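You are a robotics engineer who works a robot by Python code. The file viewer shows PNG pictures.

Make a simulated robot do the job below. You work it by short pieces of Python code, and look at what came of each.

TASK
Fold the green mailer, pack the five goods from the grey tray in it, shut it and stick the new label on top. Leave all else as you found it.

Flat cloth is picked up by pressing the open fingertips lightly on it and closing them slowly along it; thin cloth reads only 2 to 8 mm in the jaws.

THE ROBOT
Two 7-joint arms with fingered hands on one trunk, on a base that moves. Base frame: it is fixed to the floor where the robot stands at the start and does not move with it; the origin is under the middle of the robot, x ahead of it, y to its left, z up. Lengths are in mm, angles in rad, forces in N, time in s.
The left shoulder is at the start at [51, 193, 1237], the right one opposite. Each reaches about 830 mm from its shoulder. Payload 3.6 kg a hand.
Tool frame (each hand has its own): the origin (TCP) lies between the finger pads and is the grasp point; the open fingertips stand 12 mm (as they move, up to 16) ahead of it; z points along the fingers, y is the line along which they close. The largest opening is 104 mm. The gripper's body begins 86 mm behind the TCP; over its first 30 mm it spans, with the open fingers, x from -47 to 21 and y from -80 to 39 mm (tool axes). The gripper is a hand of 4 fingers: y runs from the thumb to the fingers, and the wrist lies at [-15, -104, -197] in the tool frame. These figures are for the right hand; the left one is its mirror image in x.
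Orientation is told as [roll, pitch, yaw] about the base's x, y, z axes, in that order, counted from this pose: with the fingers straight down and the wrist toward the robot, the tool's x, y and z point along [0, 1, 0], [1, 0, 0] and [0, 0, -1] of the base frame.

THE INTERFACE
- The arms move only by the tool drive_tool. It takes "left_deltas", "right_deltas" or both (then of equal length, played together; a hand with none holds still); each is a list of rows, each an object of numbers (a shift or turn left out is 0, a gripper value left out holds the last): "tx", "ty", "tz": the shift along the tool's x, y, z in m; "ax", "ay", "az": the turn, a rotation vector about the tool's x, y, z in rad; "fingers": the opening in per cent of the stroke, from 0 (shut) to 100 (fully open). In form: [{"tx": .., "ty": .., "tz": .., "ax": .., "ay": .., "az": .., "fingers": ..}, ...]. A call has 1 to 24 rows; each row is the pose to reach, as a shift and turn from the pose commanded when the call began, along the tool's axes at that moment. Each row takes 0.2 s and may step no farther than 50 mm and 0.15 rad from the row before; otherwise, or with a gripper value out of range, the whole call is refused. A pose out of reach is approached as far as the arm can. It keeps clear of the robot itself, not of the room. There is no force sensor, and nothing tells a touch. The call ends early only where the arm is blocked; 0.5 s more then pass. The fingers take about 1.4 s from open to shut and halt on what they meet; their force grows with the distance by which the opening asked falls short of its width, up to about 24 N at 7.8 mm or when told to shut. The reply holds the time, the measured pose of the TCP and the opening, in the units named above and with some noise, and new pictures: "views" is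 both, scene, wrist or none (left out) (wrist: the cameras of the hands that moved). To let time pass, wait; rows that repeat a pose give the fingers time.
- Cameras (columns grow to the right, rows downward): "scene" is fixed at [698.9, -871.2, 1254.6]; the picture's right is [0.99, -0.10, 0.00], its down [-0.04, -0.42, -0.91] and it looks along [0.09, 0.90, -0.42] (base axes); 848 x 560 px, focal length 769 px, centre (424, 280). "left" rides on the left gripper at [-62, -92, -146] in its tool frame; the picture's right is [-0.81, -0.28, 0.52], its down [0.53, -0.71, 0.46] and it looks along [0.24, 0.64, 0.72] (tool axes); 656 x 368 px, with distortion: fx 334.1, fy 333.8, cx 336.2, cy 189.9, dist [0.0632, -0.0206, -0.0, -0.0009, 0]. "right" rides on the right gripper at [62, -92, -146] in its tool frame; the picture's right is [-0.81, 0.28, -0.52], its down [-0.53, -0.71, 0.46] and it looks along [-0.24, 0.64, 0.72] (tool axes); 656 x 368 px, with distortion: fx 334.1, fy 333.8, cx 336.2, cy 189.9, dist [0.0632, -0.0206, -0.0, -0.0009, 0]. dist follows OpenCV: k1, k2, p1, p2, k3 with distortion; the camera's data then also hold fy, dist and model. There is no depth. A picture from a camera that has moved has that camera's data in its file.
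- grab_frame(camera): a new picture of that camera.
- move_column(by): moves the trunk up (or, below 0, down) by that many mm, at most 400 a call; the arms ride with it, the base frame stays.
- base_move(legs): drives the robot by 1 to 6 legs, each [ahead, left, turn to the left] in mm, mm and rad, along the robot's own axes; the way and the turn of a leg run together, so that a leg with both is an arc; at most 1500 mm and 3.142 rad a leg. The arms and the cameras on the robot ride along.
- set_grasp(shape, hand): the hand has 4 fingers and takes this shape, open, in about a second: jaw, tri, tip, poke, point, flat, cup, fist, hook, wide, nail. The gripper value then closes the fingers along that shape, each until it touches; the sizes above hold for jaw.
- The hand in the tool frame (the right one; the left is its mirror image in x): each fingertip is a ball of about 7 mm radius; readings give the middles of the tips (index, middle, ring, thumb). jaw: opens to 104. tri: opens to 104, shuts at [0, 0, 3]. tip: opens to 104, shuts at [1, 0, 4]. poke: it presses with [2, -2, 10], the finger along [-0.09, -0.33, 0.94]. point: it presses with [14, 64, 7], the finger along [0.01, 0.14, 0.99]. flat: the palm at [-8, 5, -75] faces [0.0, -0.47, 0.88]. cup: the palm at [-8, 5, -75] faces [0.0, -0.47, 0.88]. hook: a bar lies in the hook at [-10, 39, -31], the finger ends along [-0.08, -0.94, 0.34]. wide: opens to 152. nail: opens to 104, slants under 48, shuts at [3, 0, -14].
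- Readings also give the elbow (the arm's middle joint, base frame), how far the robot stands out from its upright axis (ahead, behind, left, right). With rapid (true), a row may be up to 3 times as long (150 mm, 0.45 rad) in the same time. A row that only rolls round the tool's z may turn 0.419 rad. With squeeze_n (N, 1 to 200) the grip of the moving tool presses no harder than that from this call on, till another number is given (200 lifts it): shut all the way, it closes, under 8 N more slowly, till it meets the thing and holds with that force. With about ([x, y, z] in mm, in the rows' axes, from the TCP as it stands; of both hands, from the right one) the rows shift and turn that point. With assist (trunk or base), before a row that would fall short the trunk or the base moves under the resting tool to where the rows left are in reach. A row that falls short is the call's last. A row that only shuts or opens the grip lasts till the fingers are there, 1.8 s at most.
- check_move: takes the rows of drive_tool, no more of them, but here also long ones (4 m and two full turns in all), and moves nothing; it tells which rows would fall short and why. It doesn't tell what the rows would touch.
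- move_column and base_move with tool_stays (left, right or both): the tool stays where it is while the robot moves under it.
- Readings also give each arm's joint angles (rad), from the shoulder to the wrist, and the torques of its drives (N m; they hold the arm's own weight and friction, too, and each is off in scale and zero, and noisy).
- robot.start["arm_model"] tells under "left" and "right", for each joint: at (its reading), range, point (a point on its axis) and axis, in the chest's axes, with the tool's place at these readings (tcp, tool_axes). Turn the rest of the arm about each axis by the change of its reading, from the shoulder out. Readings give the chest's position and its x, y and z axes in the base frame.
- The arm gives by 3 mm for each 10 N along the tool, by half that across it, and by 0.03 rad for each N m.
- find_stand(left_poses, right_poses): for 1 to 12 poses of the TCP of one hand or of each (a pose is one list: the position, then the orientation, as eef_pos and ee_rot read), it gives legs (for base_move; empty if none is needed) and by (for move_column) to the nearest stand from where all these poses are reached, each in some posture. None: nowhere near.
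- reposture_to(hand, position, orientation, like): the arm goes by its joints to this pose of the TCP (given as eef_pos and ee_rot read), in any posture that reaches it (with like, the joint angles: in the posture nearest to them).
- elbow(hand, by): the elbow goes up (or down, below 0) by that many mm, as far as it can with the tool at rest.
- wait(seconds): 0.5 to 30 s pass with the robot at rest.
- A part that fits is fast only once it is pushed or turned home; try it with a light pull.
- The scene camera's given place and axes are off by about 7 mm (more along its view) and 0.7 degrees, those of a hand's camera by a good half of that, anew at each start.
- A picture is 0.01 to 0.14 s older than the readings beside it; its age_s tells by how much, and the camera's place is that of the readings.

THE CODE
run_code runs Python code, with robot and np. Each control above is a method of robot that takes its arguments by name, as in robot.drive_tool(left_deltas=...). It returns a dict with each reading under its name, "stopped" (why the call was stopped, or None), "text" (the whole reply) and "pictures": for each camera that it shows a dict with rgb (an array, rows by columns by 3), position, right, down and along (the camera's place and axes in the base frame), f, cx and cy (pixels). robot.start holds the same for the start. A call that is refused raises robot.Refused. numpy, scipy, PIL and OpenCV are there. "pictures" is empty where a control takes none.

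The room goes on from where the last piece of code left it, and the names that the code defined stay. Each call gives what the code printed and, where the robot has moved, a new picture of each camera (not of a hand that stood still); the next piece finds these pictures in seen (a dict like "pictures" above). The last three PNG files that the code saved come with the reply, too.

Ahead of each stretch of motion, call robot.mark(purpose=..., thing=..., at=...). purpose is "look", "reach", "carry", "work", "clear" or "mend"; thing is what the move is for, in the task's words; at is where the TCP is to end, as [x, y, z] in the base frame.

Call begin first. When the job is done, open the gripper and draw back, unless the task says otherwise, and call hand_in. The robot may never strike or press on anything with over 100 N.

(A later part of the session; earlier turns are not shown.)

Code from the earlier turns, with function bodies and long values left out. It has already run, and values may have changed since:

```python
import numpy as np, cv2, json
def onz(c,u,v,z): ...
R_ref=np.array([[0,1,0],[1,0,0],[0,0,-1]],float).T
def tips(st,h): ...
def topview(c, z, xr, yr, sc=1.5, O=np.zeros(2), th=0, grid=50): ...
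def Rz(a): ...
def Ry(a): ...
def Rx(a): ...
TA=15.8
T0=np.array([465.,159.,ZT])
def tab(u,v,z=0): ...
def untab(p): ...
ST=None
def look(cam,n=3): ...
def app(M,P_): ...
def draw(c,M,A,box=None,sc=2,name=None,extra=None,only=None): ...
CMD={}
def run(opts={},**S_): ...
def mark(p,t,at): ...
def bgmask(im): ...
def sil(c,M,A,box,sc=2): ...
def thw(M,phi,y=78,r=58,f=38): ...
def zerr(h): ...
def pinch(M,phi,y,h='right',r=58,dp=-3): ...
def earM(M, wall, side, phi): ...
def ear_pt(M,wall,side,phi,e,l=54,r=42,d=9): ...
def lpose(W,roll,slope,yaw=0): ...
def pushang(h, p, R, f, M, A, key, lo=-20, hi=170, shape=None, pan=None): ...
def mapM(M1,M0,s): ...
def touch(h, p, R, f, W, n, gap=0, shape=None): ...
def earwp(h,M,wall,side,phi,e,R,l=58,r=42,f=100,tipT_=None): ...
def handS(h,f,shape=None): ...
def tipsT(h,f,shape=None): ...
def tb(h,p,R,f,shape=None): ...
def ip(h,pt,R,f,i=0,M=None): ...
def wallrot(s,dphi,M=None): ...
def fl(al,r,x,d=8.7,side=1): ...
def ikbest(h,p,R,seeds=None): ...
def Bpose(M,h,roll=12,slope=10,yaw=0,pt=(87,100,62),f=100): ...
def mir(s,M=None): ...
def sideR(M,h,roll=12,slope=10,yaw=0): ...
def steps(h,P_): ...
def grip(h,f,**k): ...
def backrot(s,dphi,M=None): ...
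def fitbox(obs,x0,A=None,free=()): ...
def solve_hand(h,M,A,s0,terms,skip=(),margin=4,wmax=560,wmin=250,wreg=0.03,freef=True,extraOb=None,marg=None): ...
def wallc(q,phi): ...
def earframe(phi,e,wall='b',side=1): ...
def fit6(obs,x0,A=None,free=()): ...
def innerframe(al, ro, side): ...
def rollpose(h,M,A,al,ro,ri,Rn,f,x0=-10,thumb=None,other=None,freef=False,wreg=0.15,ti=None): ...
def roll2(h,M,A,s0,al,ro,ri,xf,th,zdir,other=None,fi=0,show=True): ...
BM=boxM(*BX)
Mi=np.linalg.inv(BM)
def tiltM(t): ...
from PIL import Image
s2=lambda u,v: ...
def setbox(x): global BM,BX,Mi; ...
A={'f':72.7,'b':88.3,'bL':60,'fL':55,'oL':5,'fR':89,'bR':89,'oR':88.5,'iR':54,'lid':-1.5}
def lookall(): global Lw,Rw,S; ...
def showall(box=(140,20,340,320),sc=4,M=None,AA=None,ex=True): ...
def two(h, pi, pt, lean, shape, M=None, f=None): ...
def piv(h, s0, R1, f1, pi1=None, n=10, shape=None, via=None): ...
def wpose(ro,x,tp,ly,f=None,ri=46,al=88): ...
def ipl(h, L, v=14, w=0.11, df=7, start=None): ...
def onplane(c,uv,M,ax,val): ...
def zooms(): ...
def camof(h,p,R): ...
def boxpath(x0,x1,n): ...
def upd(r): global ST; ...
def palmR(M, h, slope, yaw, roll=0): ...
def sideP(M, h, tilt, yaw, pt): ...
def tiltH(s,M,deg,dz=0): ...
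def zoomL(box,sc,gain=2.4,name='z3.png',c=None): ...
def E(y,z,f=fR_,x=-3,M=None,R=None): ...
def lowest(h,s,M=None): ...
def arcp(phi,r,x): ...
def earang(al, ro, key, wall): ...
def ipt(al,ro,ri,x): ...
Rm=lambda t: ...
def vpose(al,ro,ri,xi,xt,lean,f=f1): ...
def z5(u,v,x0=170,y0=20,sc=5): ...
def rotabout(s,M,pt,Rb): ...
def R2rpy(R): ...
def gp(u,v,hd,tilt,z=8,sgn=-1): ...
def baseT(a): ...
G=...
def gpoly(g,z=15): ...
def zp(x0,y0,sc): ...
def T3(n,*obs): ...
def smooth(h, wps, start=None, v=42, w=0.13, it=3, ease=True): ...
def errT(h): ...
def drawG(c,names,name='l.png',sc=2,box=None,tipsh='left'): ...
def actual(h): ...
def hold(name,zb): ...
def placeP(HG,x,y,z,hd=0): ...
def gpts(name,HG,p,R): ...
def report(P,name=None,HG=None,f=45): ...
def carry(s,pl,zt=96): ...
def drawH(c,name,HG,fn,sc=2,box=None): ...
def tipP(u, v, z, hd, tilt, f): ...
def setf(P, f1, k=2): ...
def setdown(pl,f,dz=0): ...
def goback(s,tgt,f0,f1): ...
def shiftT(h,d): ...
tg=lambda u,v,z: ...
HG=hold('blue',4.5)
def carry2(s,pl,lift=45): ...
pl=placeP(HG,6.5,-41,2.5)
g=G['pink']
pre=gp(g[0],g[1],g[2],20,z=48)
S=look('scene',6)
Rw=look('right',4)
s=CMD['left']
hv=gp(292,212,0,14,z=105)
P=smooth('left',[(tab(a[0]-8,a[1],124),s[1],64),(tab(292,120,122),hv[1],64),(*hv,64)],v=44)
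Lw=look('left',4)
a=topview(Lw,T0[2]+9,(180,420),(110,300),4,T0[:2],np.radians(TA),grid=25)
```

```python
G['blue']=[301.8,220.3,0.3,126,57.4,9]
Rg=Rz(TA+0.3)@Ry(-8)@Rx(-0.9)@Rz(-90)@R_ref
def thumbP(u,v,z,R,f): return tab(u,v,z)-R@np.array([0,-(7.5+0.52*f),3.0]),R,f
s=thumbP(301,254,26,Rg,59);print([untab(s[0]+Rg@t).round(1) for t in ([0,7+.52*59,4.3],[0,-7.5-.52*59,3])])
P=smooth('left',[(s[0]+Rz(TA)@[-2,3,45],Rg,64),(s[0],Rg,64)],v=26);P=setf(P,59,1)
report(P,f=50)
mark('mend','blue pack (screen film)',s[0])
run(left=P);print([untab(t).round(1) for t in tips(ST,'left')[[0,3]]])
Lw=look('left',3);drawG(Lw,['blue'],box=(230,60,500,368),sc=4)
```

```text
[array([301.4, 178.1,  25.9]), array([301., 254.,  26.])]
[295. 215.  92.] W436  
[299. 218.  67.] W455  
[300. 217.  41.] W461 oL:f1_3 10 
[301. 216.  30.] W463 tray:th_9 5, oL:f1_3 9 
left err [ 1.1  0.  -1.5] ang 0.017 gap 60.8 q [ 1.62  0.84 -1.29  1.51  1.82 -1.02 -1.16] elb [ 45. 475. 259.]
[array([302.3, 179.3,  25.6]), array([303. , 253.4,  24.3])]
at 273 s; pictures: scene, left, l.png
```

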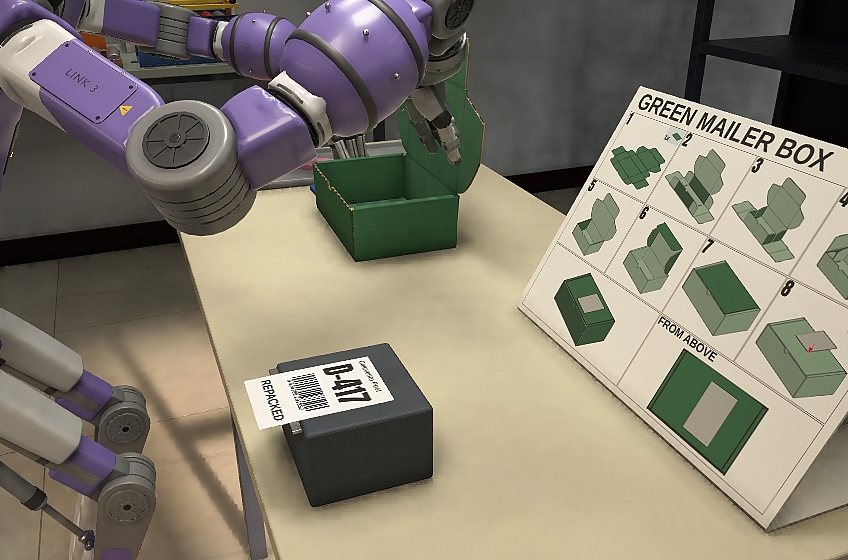

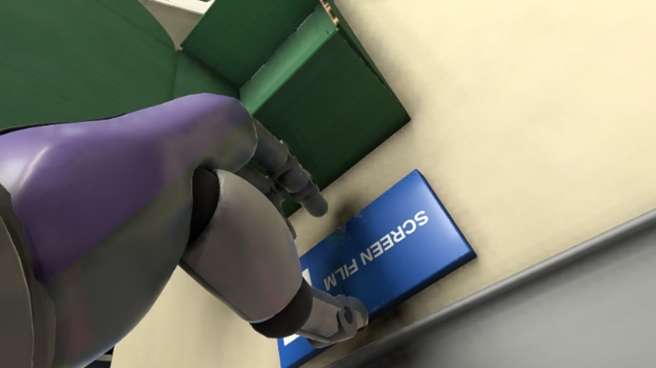

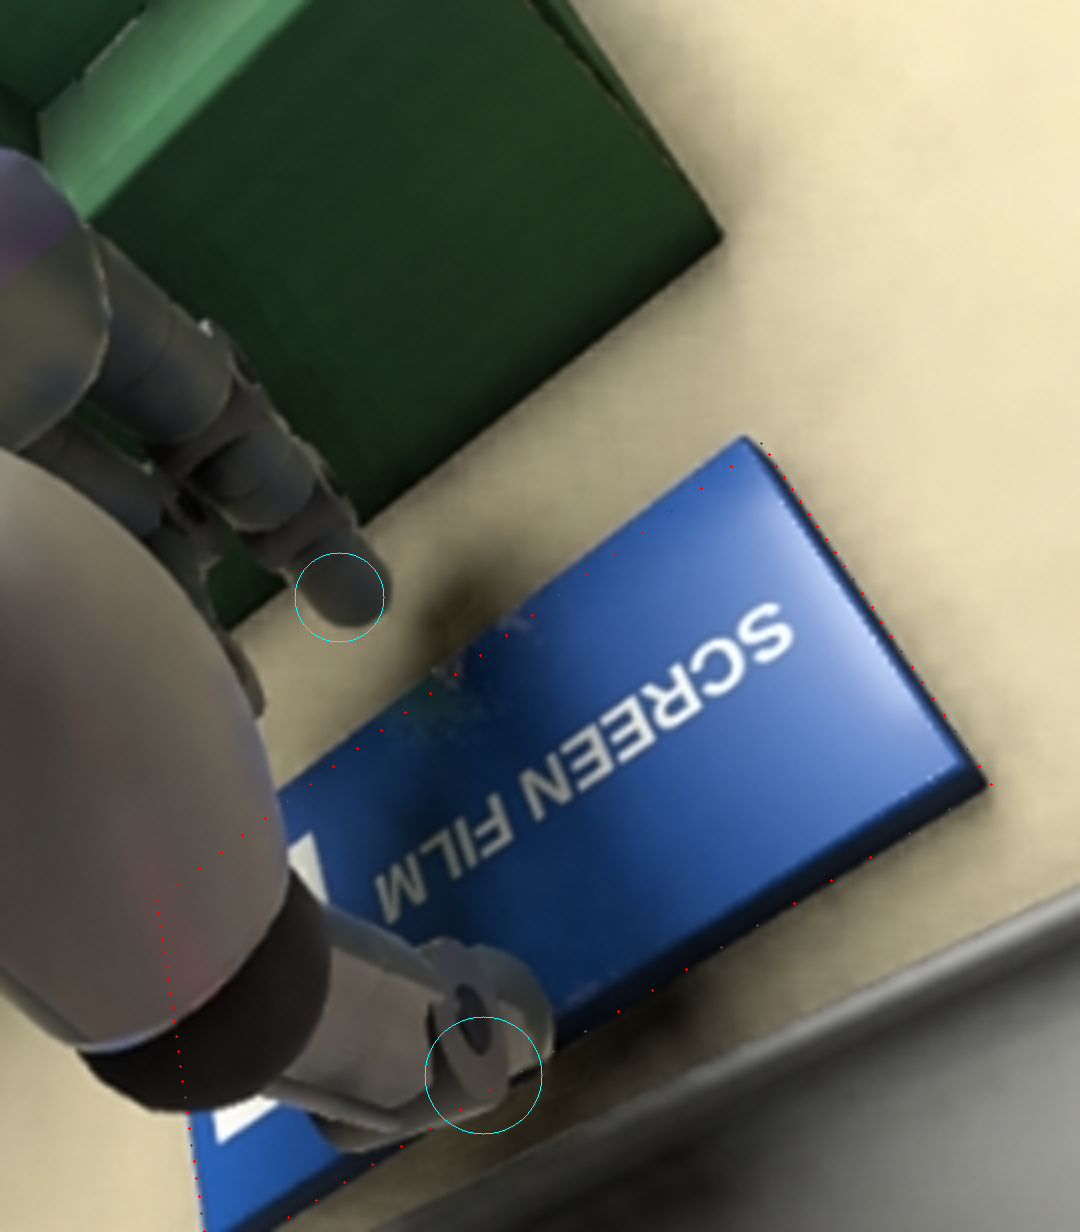

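```python
q_=zp(230,60,4)
for z in (9,11,13):
    print(z,[untab(onz(Lw,*q_(*q),T0[2]+z)).round(1)[:2].tolist() for q in ((744,435),(964,762),(207,1232),(280,790))],'rim',untab(onz(Lw,*q_(660,1085),T0[2]+z+5)).round(1))
print('bottom NL',[untab(onz(Lw,*q_(988,785),T0[2]+z)).round(1) for z in (0,2,4)])
print('box corner',[app(Mi,onz(Lw,*q_(723,238),T0[2]+z)).round(1) for z in (0,2,4)])
print(ST['left_fingertips'])
```

```text
9 [[240.3, 188.3], [239.8, 245.0], [364.1, 244.9], [334.4, 189.0]] rim [287.1 260.6  14. ]
11 [[240.1, 189.9], [239.5, 245.9], [362.1, 245.8], [332.8, 190.7]] rim [286.2 261.3  16. ]
13 [[239.8, 191.6], [239.2, 246.8], [360.2, 246.7], [331.3, 192.3]] rim [285.2 262.   18. ]
bottom NL [array([240.2, 244.9,   0. ]), array([240. , 245.7,   2. ]), array([239.7, 246.5,   4. ])]
box corner [array([[-75.2, 116.8,  -1.3]]), array([[-75.3, 118.8,   0.7]]), array([[-75.5, 120.9,   2.7]])]
[[0.3, 36.5, 3.5], [9.2, -3.5, -46.1], [25.1, -7.7, -55.9], [0.5, -37.6, 2.9]]
at 273 s; pictures: none, as the robot has not moved
```

```python
t0=untab(tips(ST,'left')[3]);R=CMD['left'][1]
tg=lambda u,v,z:(shiftT('left',np.array([u,v,z])-t0),R,59)
P=[tg(302.5,253,17),tg(302.5,251,12.5),tg(302.5,249,10.5),tg(302.5,250.5,8),tg(302.5,250.8,6.3)]
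mark('mend','blue pack (screen film)',P[-1][0])
run(left=P);print([untab(t).round(1) for t in tips(ST,'left')[[0,3]]])
Lw=look('left',3);drawG(Lw,['blue'],box=(230,60,500,368),sc=4)
```

```text
left err [-0.7 -1.2  2. ] ang 0.017 gap 63.9 q [ 1.6   0.82 -1.3   1.49  1.79 -1.   -1.16] elb [ 46. 473. 251.]
[array([300.5, 173.9,  10.3]), array([300.6, 251.6,   9.7])]
at 274 s; pictures: scene, left, l.png
```

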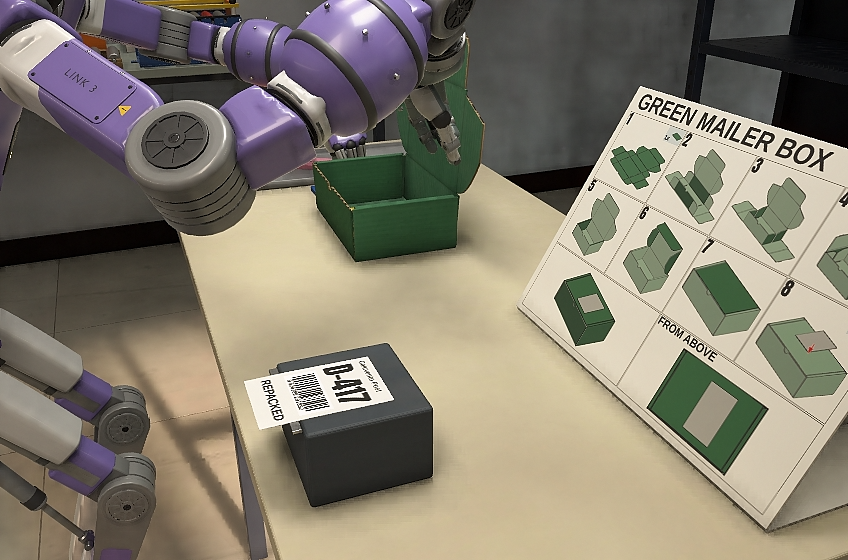

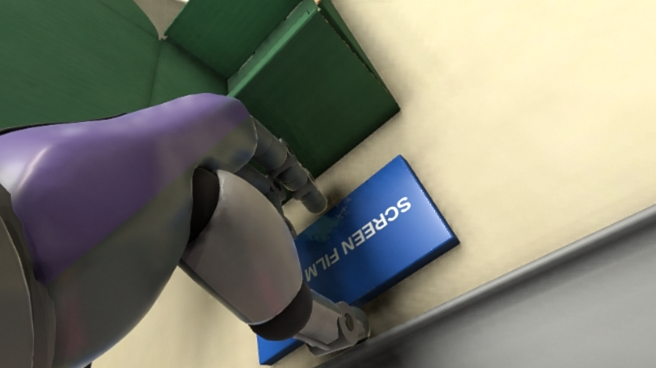

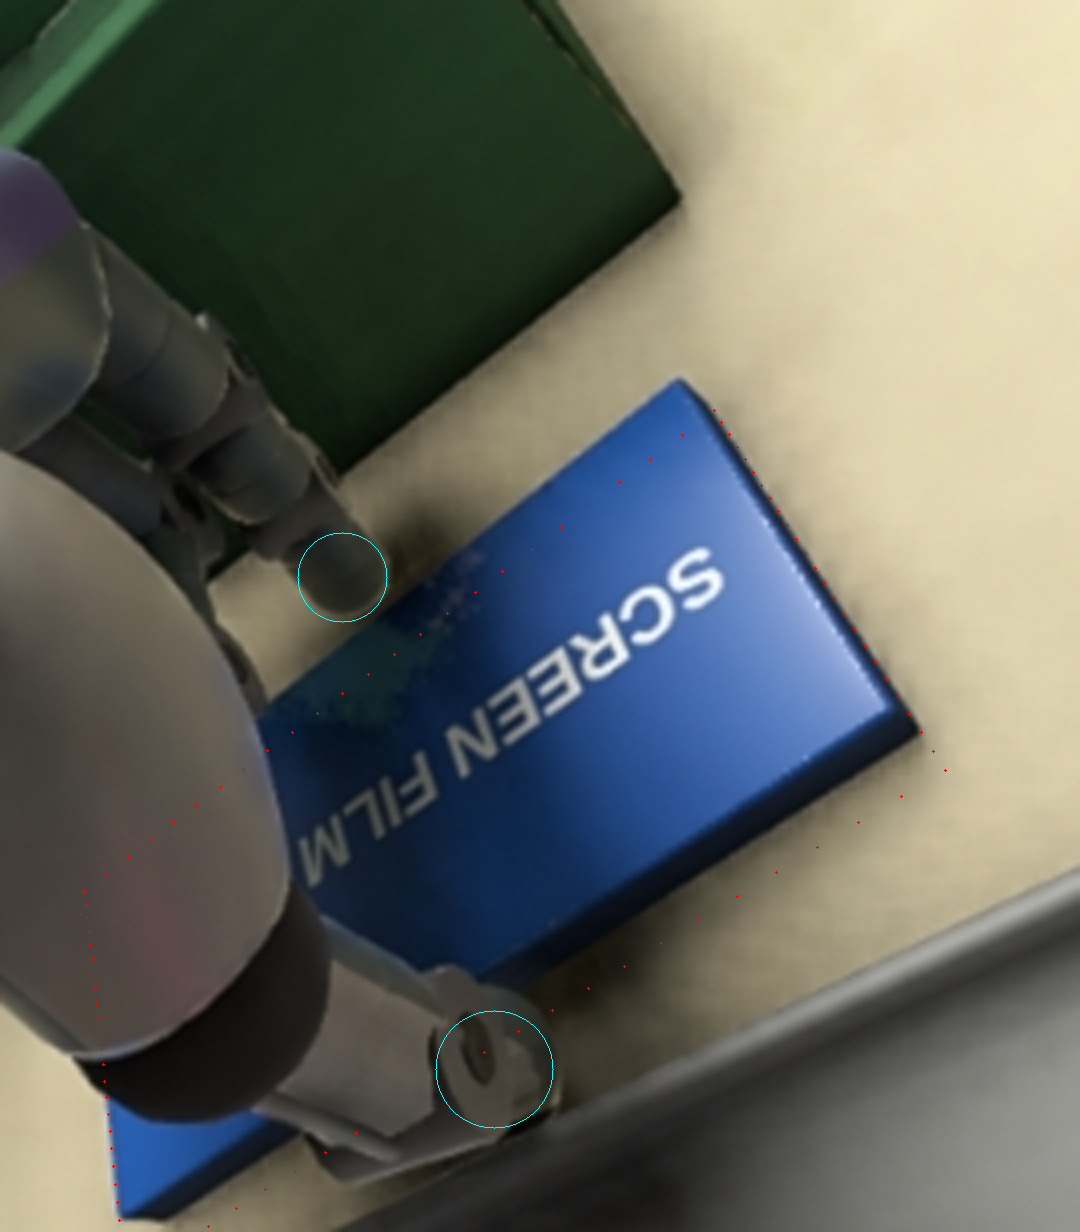

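```python
s=CMD['left']
run(dict(squeeze_n=16),left=[(s[0]+[0,0,1.8],s[1],45),(s[0]+[0,0,2.0],s[1],30),(s[0]+[0,0,2.0],s[1],0)])
print([untab(t).round(1) for t in tips(ST,'left')[[0,3]]])
Lw=look('left',3);drawG(Lw,['blue'],box=(230,60,500,368),sc=4)
```

```text
left err [-0.9 -0.8  0.2] ang 0.018 gap 50.7 q [ 1.6   0.82 -1.3   1.49  1.8  -1.   -1.16] elb [ 45. 471. 251.]
[array([300.5, 182.2,  10.2]), array([300.4, 248.9,  10.2])]
at 276 s; pictures: scene, left, l.png
```

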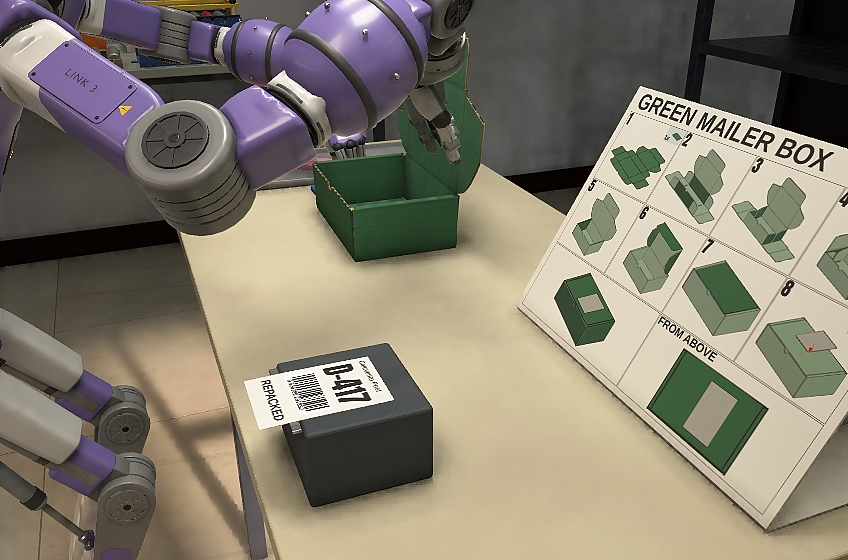

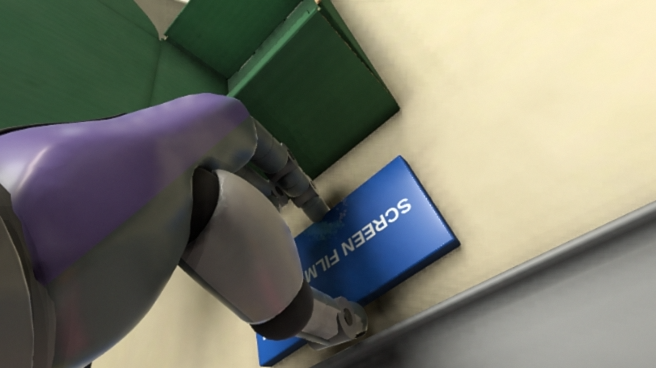

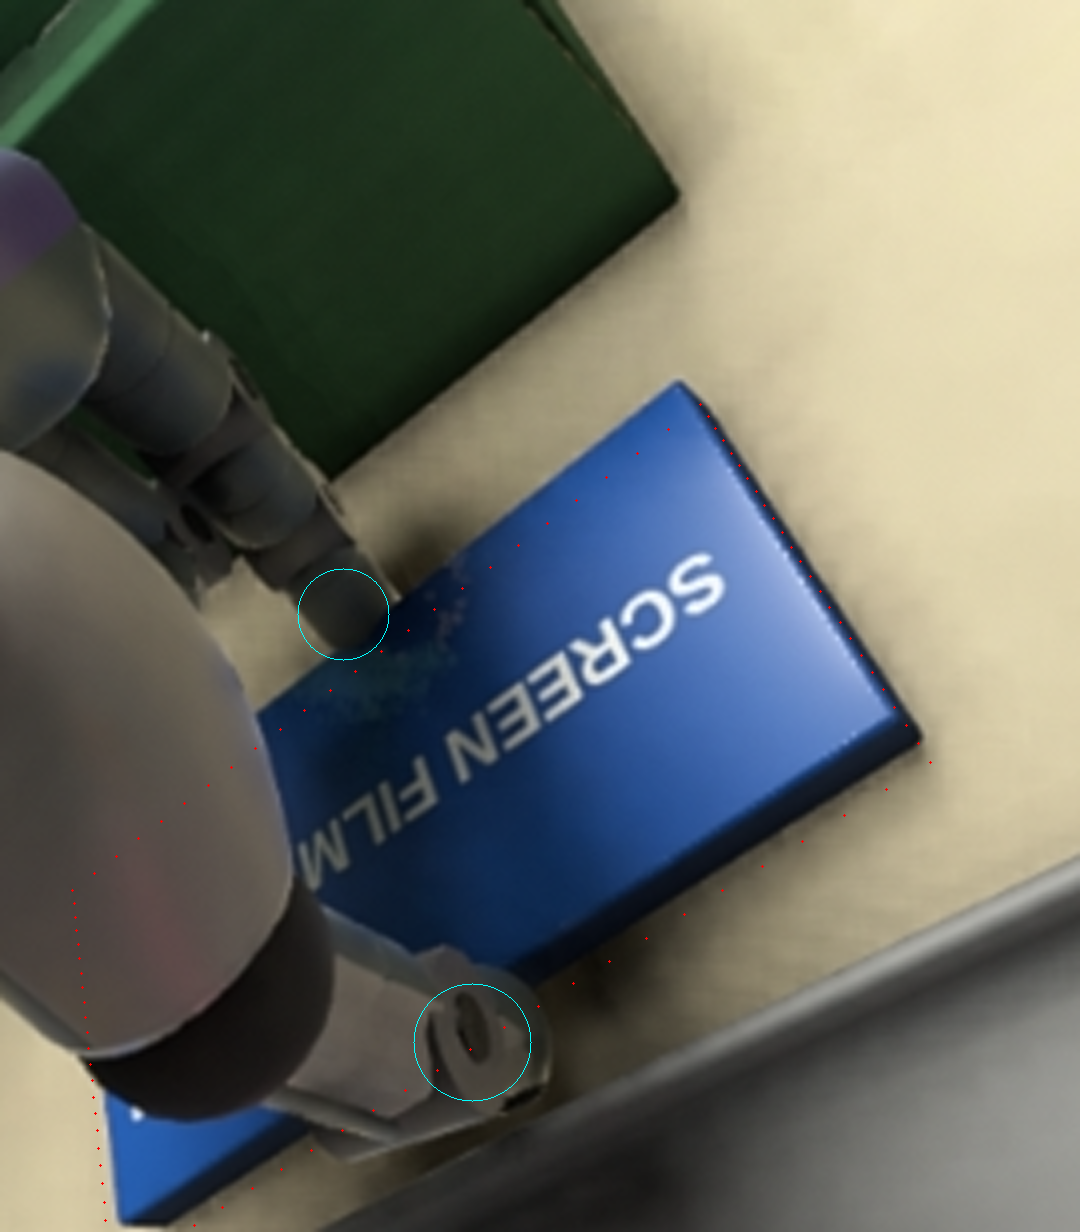

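```python
G['blue']=[302,215.3,0.3,126,57,12]
HG=hold('blue',3.0);pl=placeP(HG,5,-41,3.5)
s=CMD['left'];a=untab(s[0]);b=untab(pl[0])
P=[(s[0]+[0,0,8],s[1],0)]
P+=smooth('left',[(tab(a[0]-3,a[1]+3,122),s[1],0),(tab(b[0]-4,120,120),pl[1],0),(tab(b[0]-3,b[1]+1,120),pl[1],0),(tab(b[0],b[1],70),pl[1],0)],start=P[0],v=40)
print(steps('left',P));report(P+[(*pl,0)],'blue',HG,f=50)
mark('carry','blue pack (screen film)',pl[0])
run(dict(squeeze_n=8),left=P)
Lw=look('left',2);drawH(Lw,'blue',HG,'l.png')
```

```text
(np.float64(38.7), np.float64(0.014))
[300. 213.  22.] W463 tray:th_9 -2, bL:f1_3 10, oL:f1_3 6  | tray 4
[300. 214.  43.] W459 oL:f1_3 7  | 
[298. 214.  82.] W454   | 
[298. 197. 115.] W450   | 
[298. 160. 121.] W448   | 
[298. 121. 120.] W449   | 
[298.  82. 120.] W452   | 
[299.  43. 120.] W457   | 
[299.   5. 115.] W466   | 
[301. -16.  87.] W474   | 
[302. -17.  70.] W476   | b 12
[302. -17.  16.] W484 table:f0_9 5, base:f0_9 2, iR:f1_3 10  | base 2, b 7
left err [-2.4 -0.5  0.5] ang 0.013 gap 51.9 q [ 1.79  0.32 -1.41  1.4   1.59 -0.97 -0.68] elb [132. 330. 268.]
at 278 s; pictures: scene, left, l.png
```

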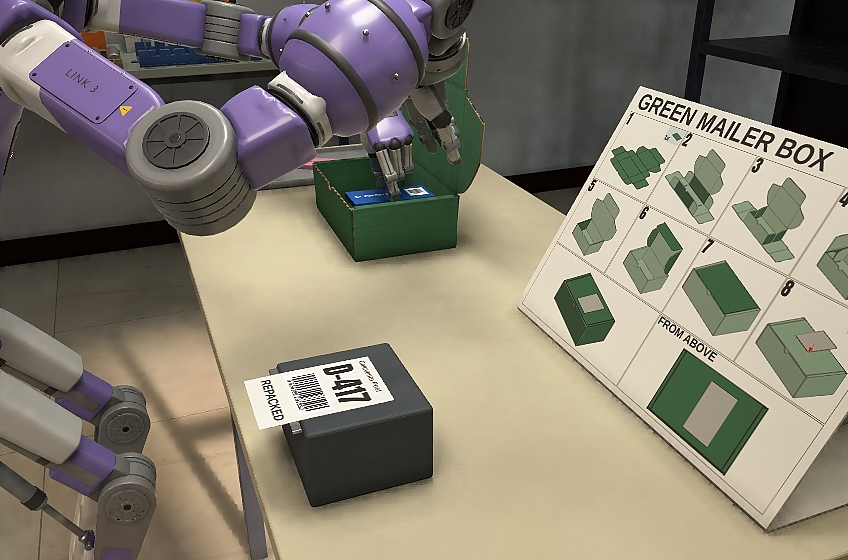

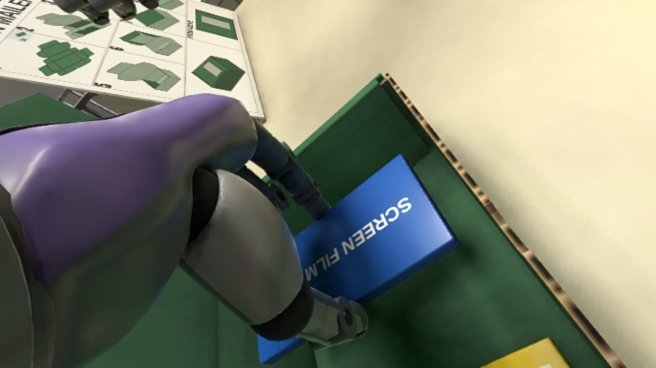

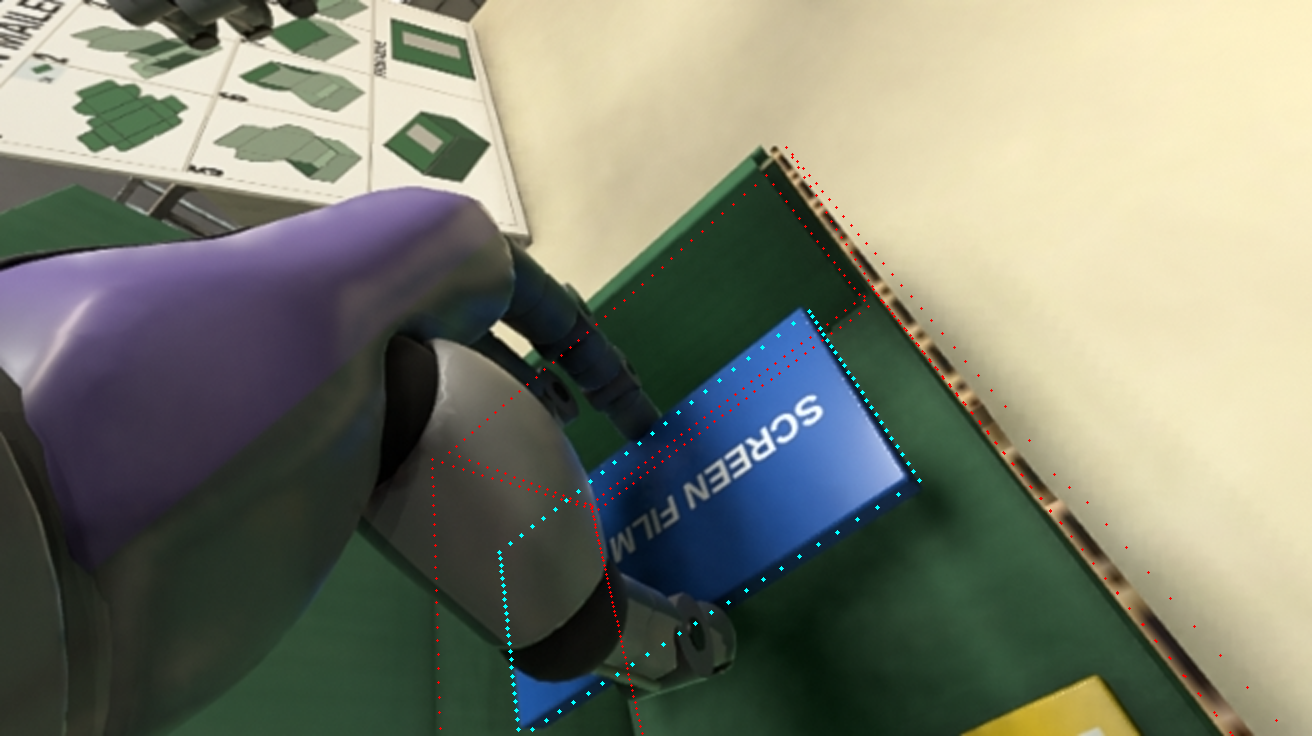

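```python
pl=placeP(HG,4,-41,4.6)
setdown(pl,64)
def gR(hd,tilt): return Rz(TA+hd)@Ry(-tilt)@Rx(-0.9)@Rz(-90)@R_ref
g=G['pink'];pre=(tab(g[0],g[1],42),gR(g[2],11))
P=goback(CMD['left'],pre,64,64);print(steps('left',P),ikbest('left',*pre,[ST['left_joint angles']]))
mark('reach','pink pack (crochet hooks)',pre[0])
run(left=P)
Lw=look('left',3);drawG(Lw,['pink'])
Rw=look('right',2);draw(Rw,BM,A,(160,0,460,240),4,'r.png',only=('base',))
```

```text
left err [-2.3 -0.8  0.4] ang 0.013 gap 51.9 q [ 1.7   0.29 -1.42  1.32  1.56 -0.91 -0.77] elb [122. 320. 237.]
down [[  0.1 -76.1  12.3]
 [  2.2  -7.2  11.7]]
left gap 67.7 
(np.float64(42.1), np.float64(0.081)) [ 1.56  0.98 -1.09  1.19  1.97 -1.6  -2.02] e0/0.00 m0.41 j6 W545 elb[ 14. 504. 266.]
left err [ 1.2 -2.  -2. ] ang 0.021 gap 67.7 q [ 1.62  0.96 -1.19  1.15  2.03 -1.58 -2.06] elb [ 21. 501. 273.]
at 284 s; pictures: scene, left, l.png, r.png
```

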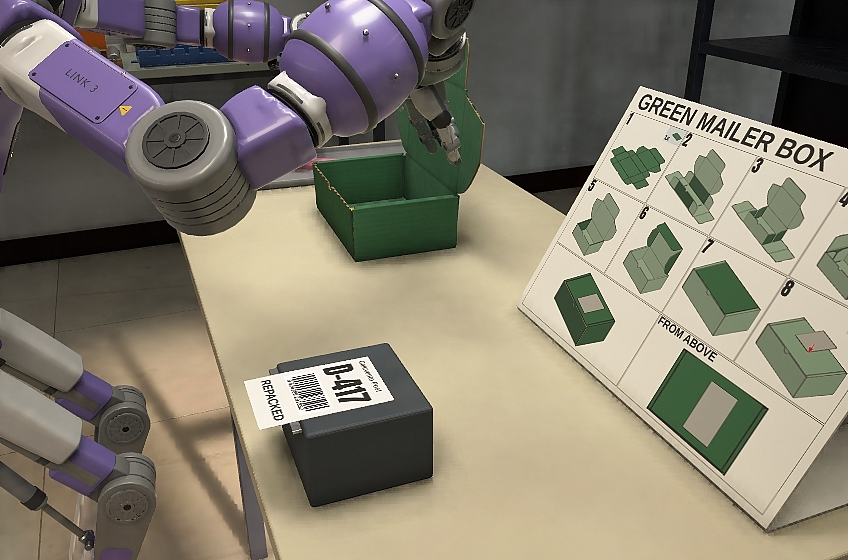

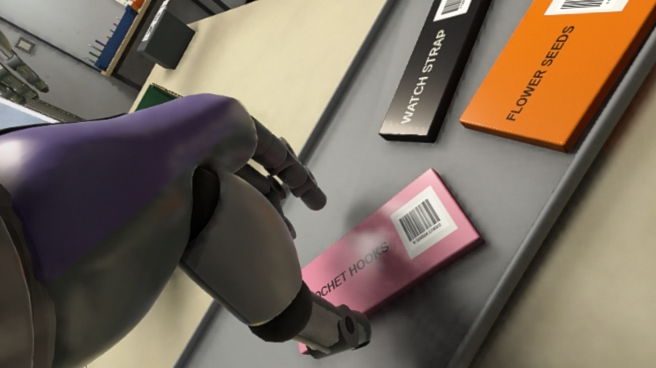

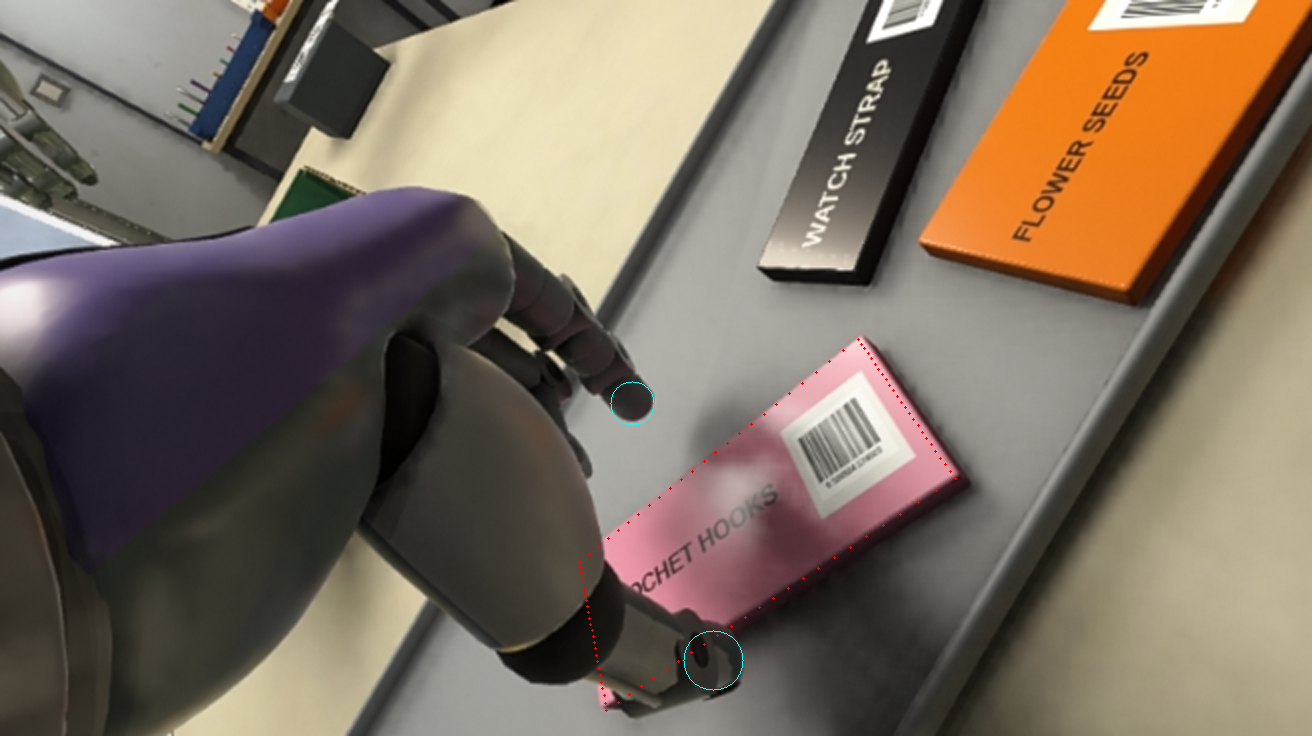

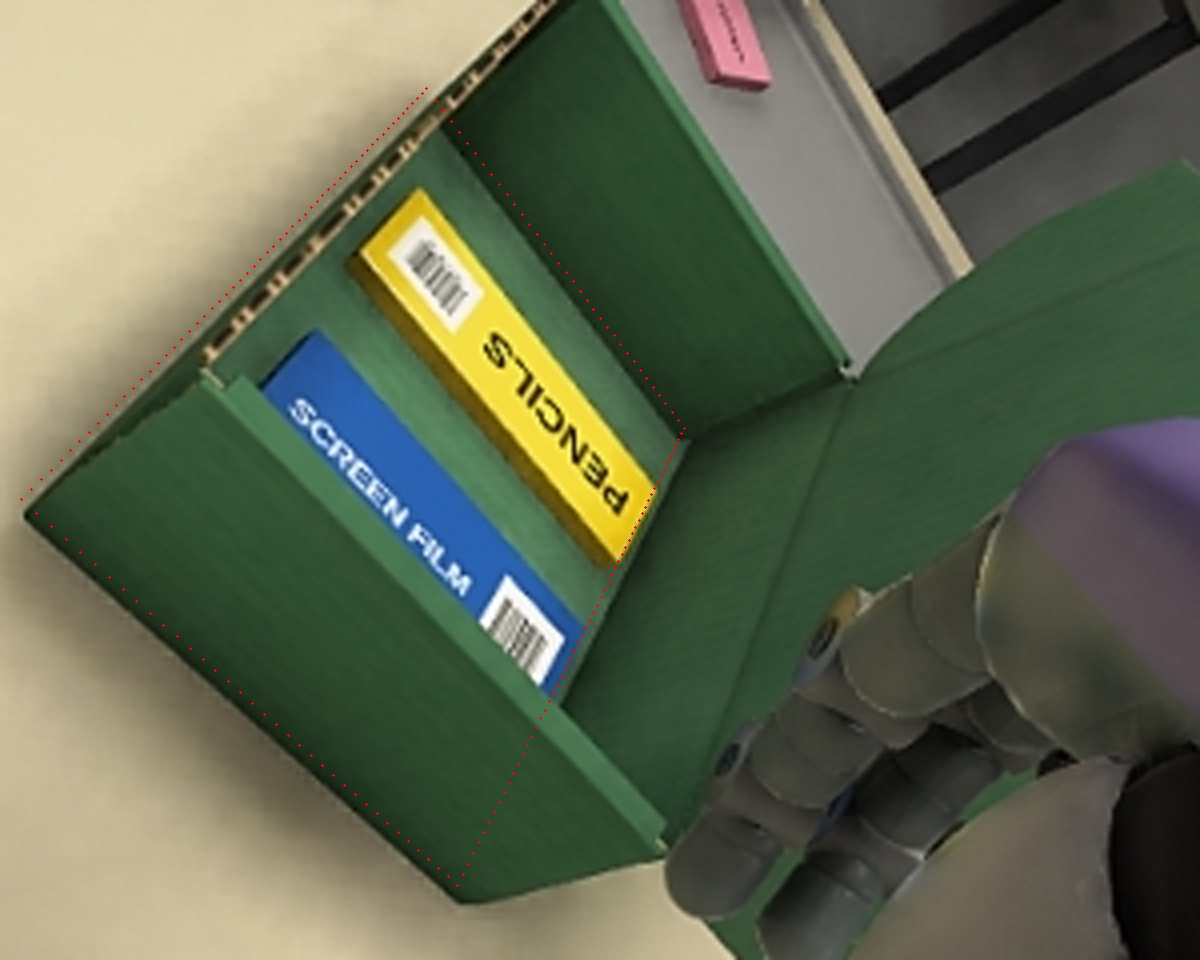

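```python
Lp=Lw
w_=zp(0,0,2)
for z in (13.5,):
    print('black',[untab(onz(Lp,*w_(*q),T0[2]+z)).round(1)[:2].tolist() for q in ((759,266),(857,270),(866,0),(957,10))])
    print('orange',[untab(onz(Lp,*w_(*q),T0[2]+z)).round(1)[:2].tolist() for q in ((920,241),(1129,291),(1068,0),(1290,15))])
Image.fromarray(topview(Lp,T0[2]+13.5,(40,340),(240,490),4,T0[:2],np.radians(TA),grid=25)).save('t1.png')
def pick(name,f,zc=10.4,du=0):
    g=G[name];R=CMD['left'][1];T=tips(ST,'left');m=untab((T[0]+T[3])/2)
    c=np.array([g[0],g[1],0])+Rz(g[2])@[du,0,0]
    tg=lambda z,ff:(shiftT('left',np.array([c[0],c[1],z])-m),R,ff)
    P=[tg(.5*m[2]+.5*15,f),tg(15,f),tg(zc,f)]
    mark('reach',name+' pack',P[-1][0]);e0=errT('left');run(left=P);e1=errT('left');print('press',e1[2]-e0[2],[untab(t).round(1) for t in tips(ST,'left')[[0,3]]])
    return e1[2]-e0[2]
def close(press,f,keep=1.3):
    s=CMD['left'];dz=press-keep
    run(dict(squeeze_n=16),left=[(s[0]+[0,0,dz],s[1],f-16),(s[0]+[0,0,dz],s[1],max(f-32,0)),(s[0]+[0,0,dz],s[1],0)])
    print([untab(t).round(1) for t in tips(ST,'left')[[0,3]]])
G['pink']=[266,382.3,-30.5,124,49.8,13.5]
pr=pick('pink',64)
```

```text
black [[186.9, 340.4], [181.4, 379.5], [82.0, 324.3], [92.7, 365.8]]
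orange [[169.6, 394.7], [174.5, 448.8], [95.4, 400.1], [108.1, 451.0]]
left err [ 1.6 -2.1  2.1] ang 0.010 gap 67.4 q [ 1.57  0.96 -1.19  1.13  2.01 -1.55 -2.1 ] elb [ 19. 501. 264.]
press 4.1 [array([245.7, 347.3,  15. ]), array([287.8, 416.8,  14.2])]
at 285 s; pictures: scene, left, t1.png
```

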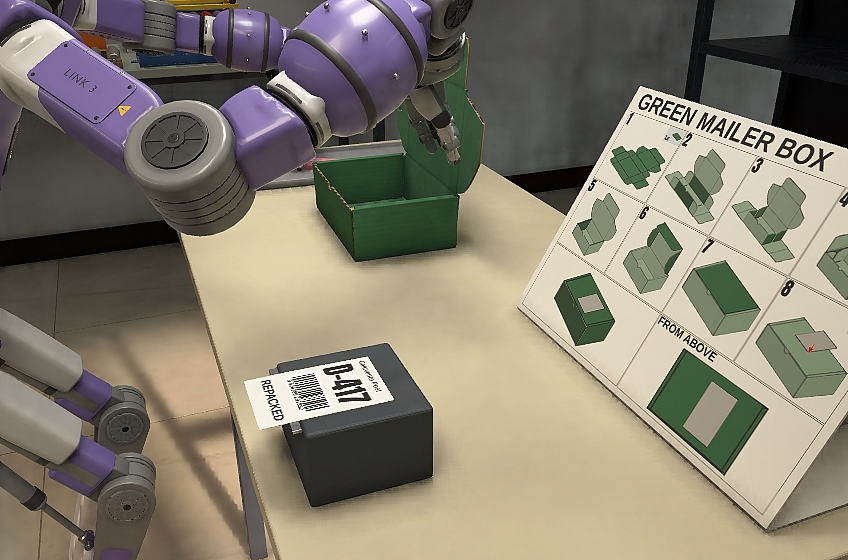

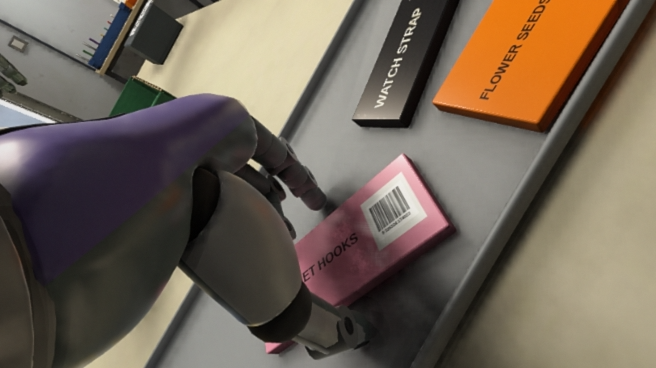

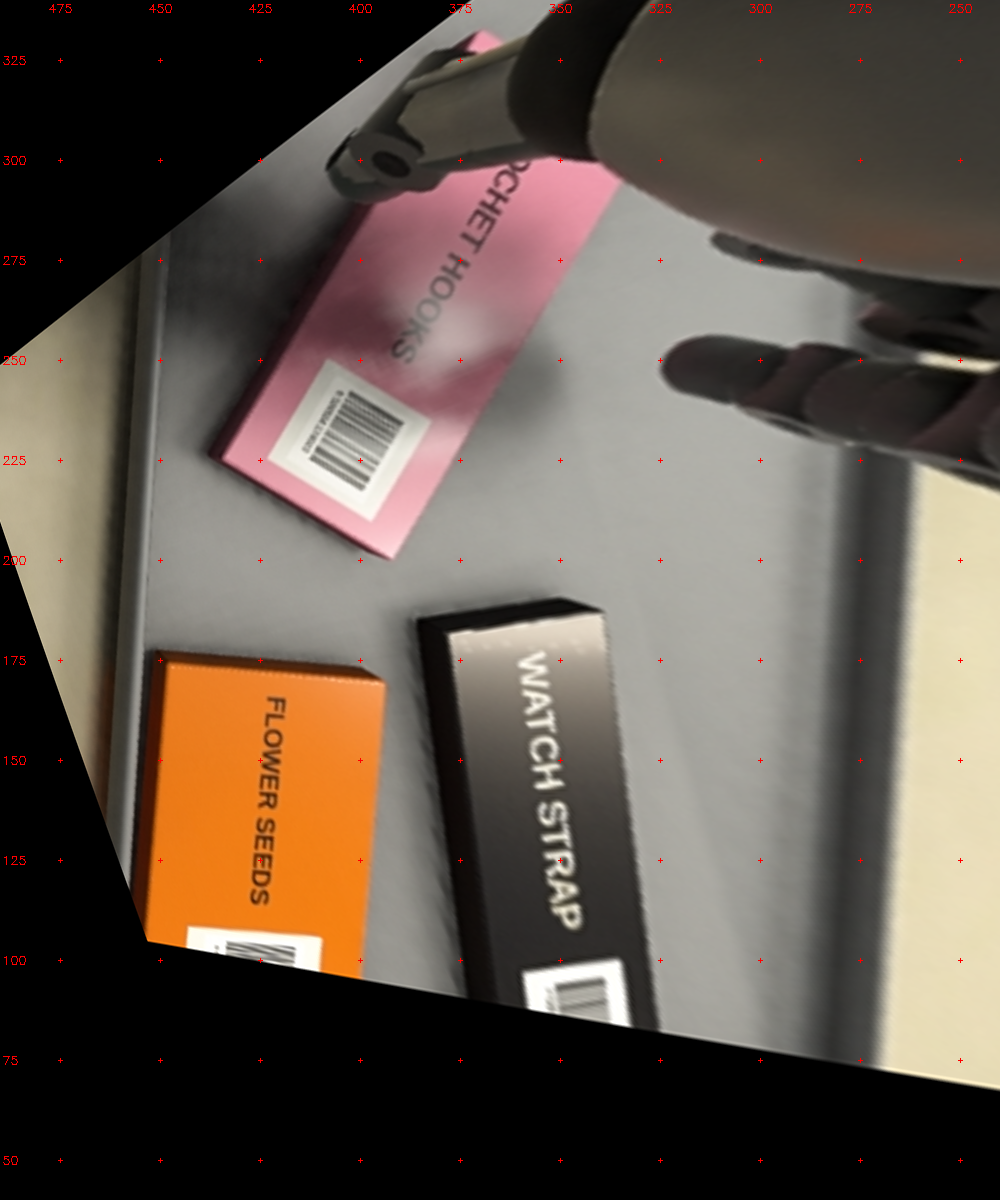

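```python
close(pr,64)
Lw=look('left',2);drawG(Lw,['pink'])
HG=hold('pink',6.5);pl=placeP(HG,3,43,5.5+10)
P=carry(CMD['left'],pl,zt=72);P=[(CMD['left'][0]+[0,0,8],CMD['left'][1],0)]+P;print(steps('left',P));report(P+[(*pl,0)],'pink',HG,f=50)
```

```text
left err [ 1.4 -1.7 -0.2] ang 0.014 gap 42.9 q [ 1.57  0.96 -1.19  1.13  2.02 -1.56 -2.1 ] elb [ 19. 501. 264.]
[array([252.2, 359.9,  14.3]), array([283.7, 409.8,  14.3])]
(np.float64(41.4), np.float64(0.122))
[264. 385.  26.] W546 tray:f0_9 1  | tray 0
[264. 384.  41.] W544   | 
[269. 368.  78.] W529   | 
[277. 342. 104.] W510   | 
[284. 304. 119.] W486   | 
[287. 263. 123.] W465   | 
[289. 222. 123.] W448   | 
[291. 180. 122.] W436   | 
[294. 139. 122.] W431   | 
[298.  98. 119.] W434   | 
[301.  73.  90.] W440   | 
[302.  70.  72.] W443   | 
[303.  70.  28.] W451   | b 11
at 287 s; pictures: scene, left, l.png
```

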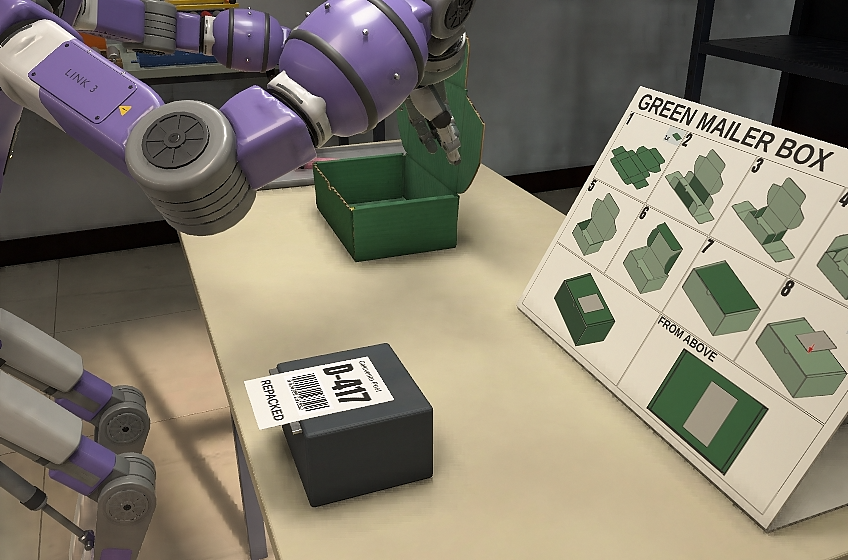

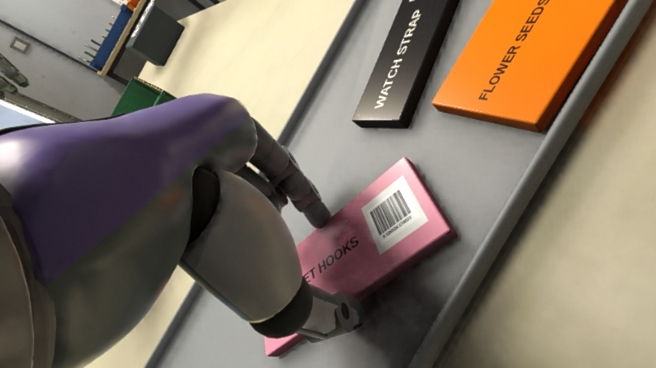

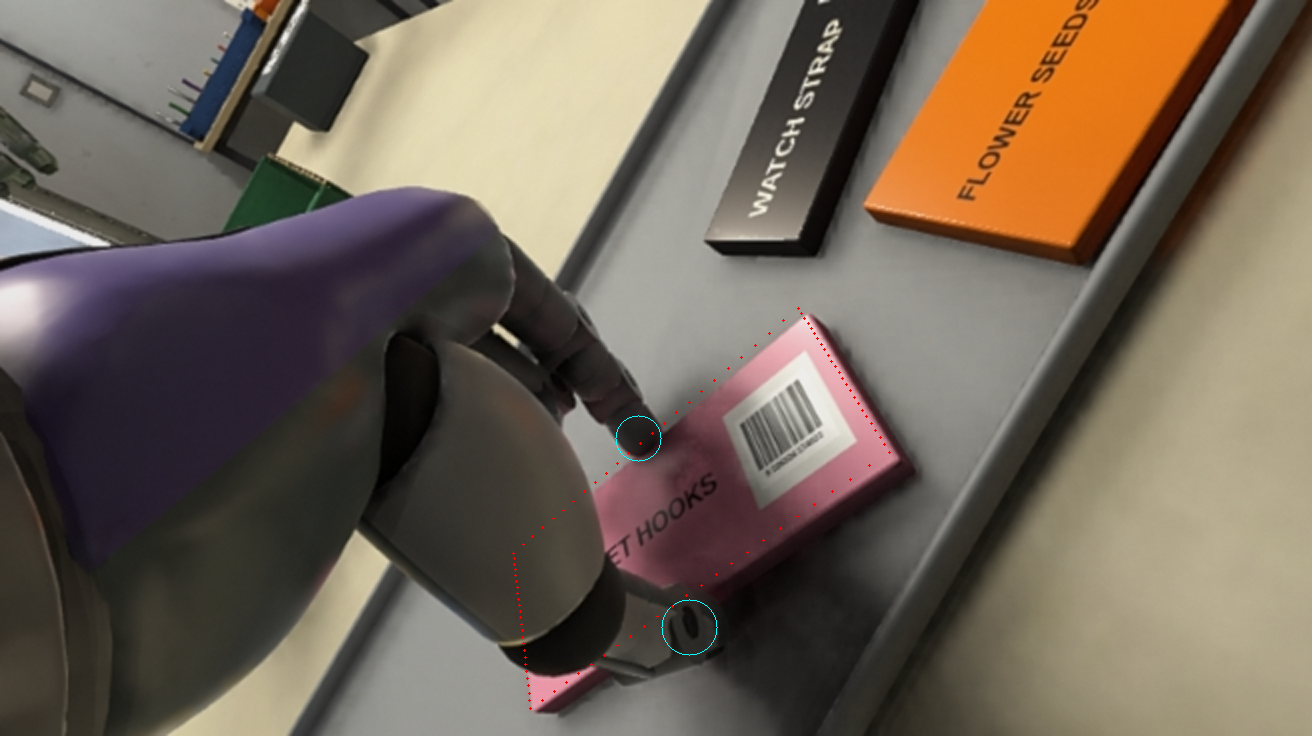

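```python
G['pink'][0]+=0.3;G['pink'][1]+=3
HG=hold('pink',4.3);pl=placeP(HG,3,43,2.5+10)
s0=(CMD['left'][0]+[0,0,8],CMD['left'][1]);P=[(*s0,0)]+carry(s0,pl,zt=72);print(steps('left',P))
mark('carry','pink pack (crochet hooks)',pl[0])
run(dict(squeeze_n=8),left=P)
Lw=look('left',2);drawH(Lw,'pink',HG,'l.png');print(untab(pl[0]))
```

```text
(np.float64(41.4), np.float64(0.122))
left err [-0.8 -0.7 -0.8] ang 0.017 gap 0.0 q [ 1.74  0.56 -1.35  1.57  1.6  -0.96 -0.78] elb [101. 403. 264.]
[304.36379258  67.24038467  27.66899572]
at 290 s; pictures: scene, left, l.png
```

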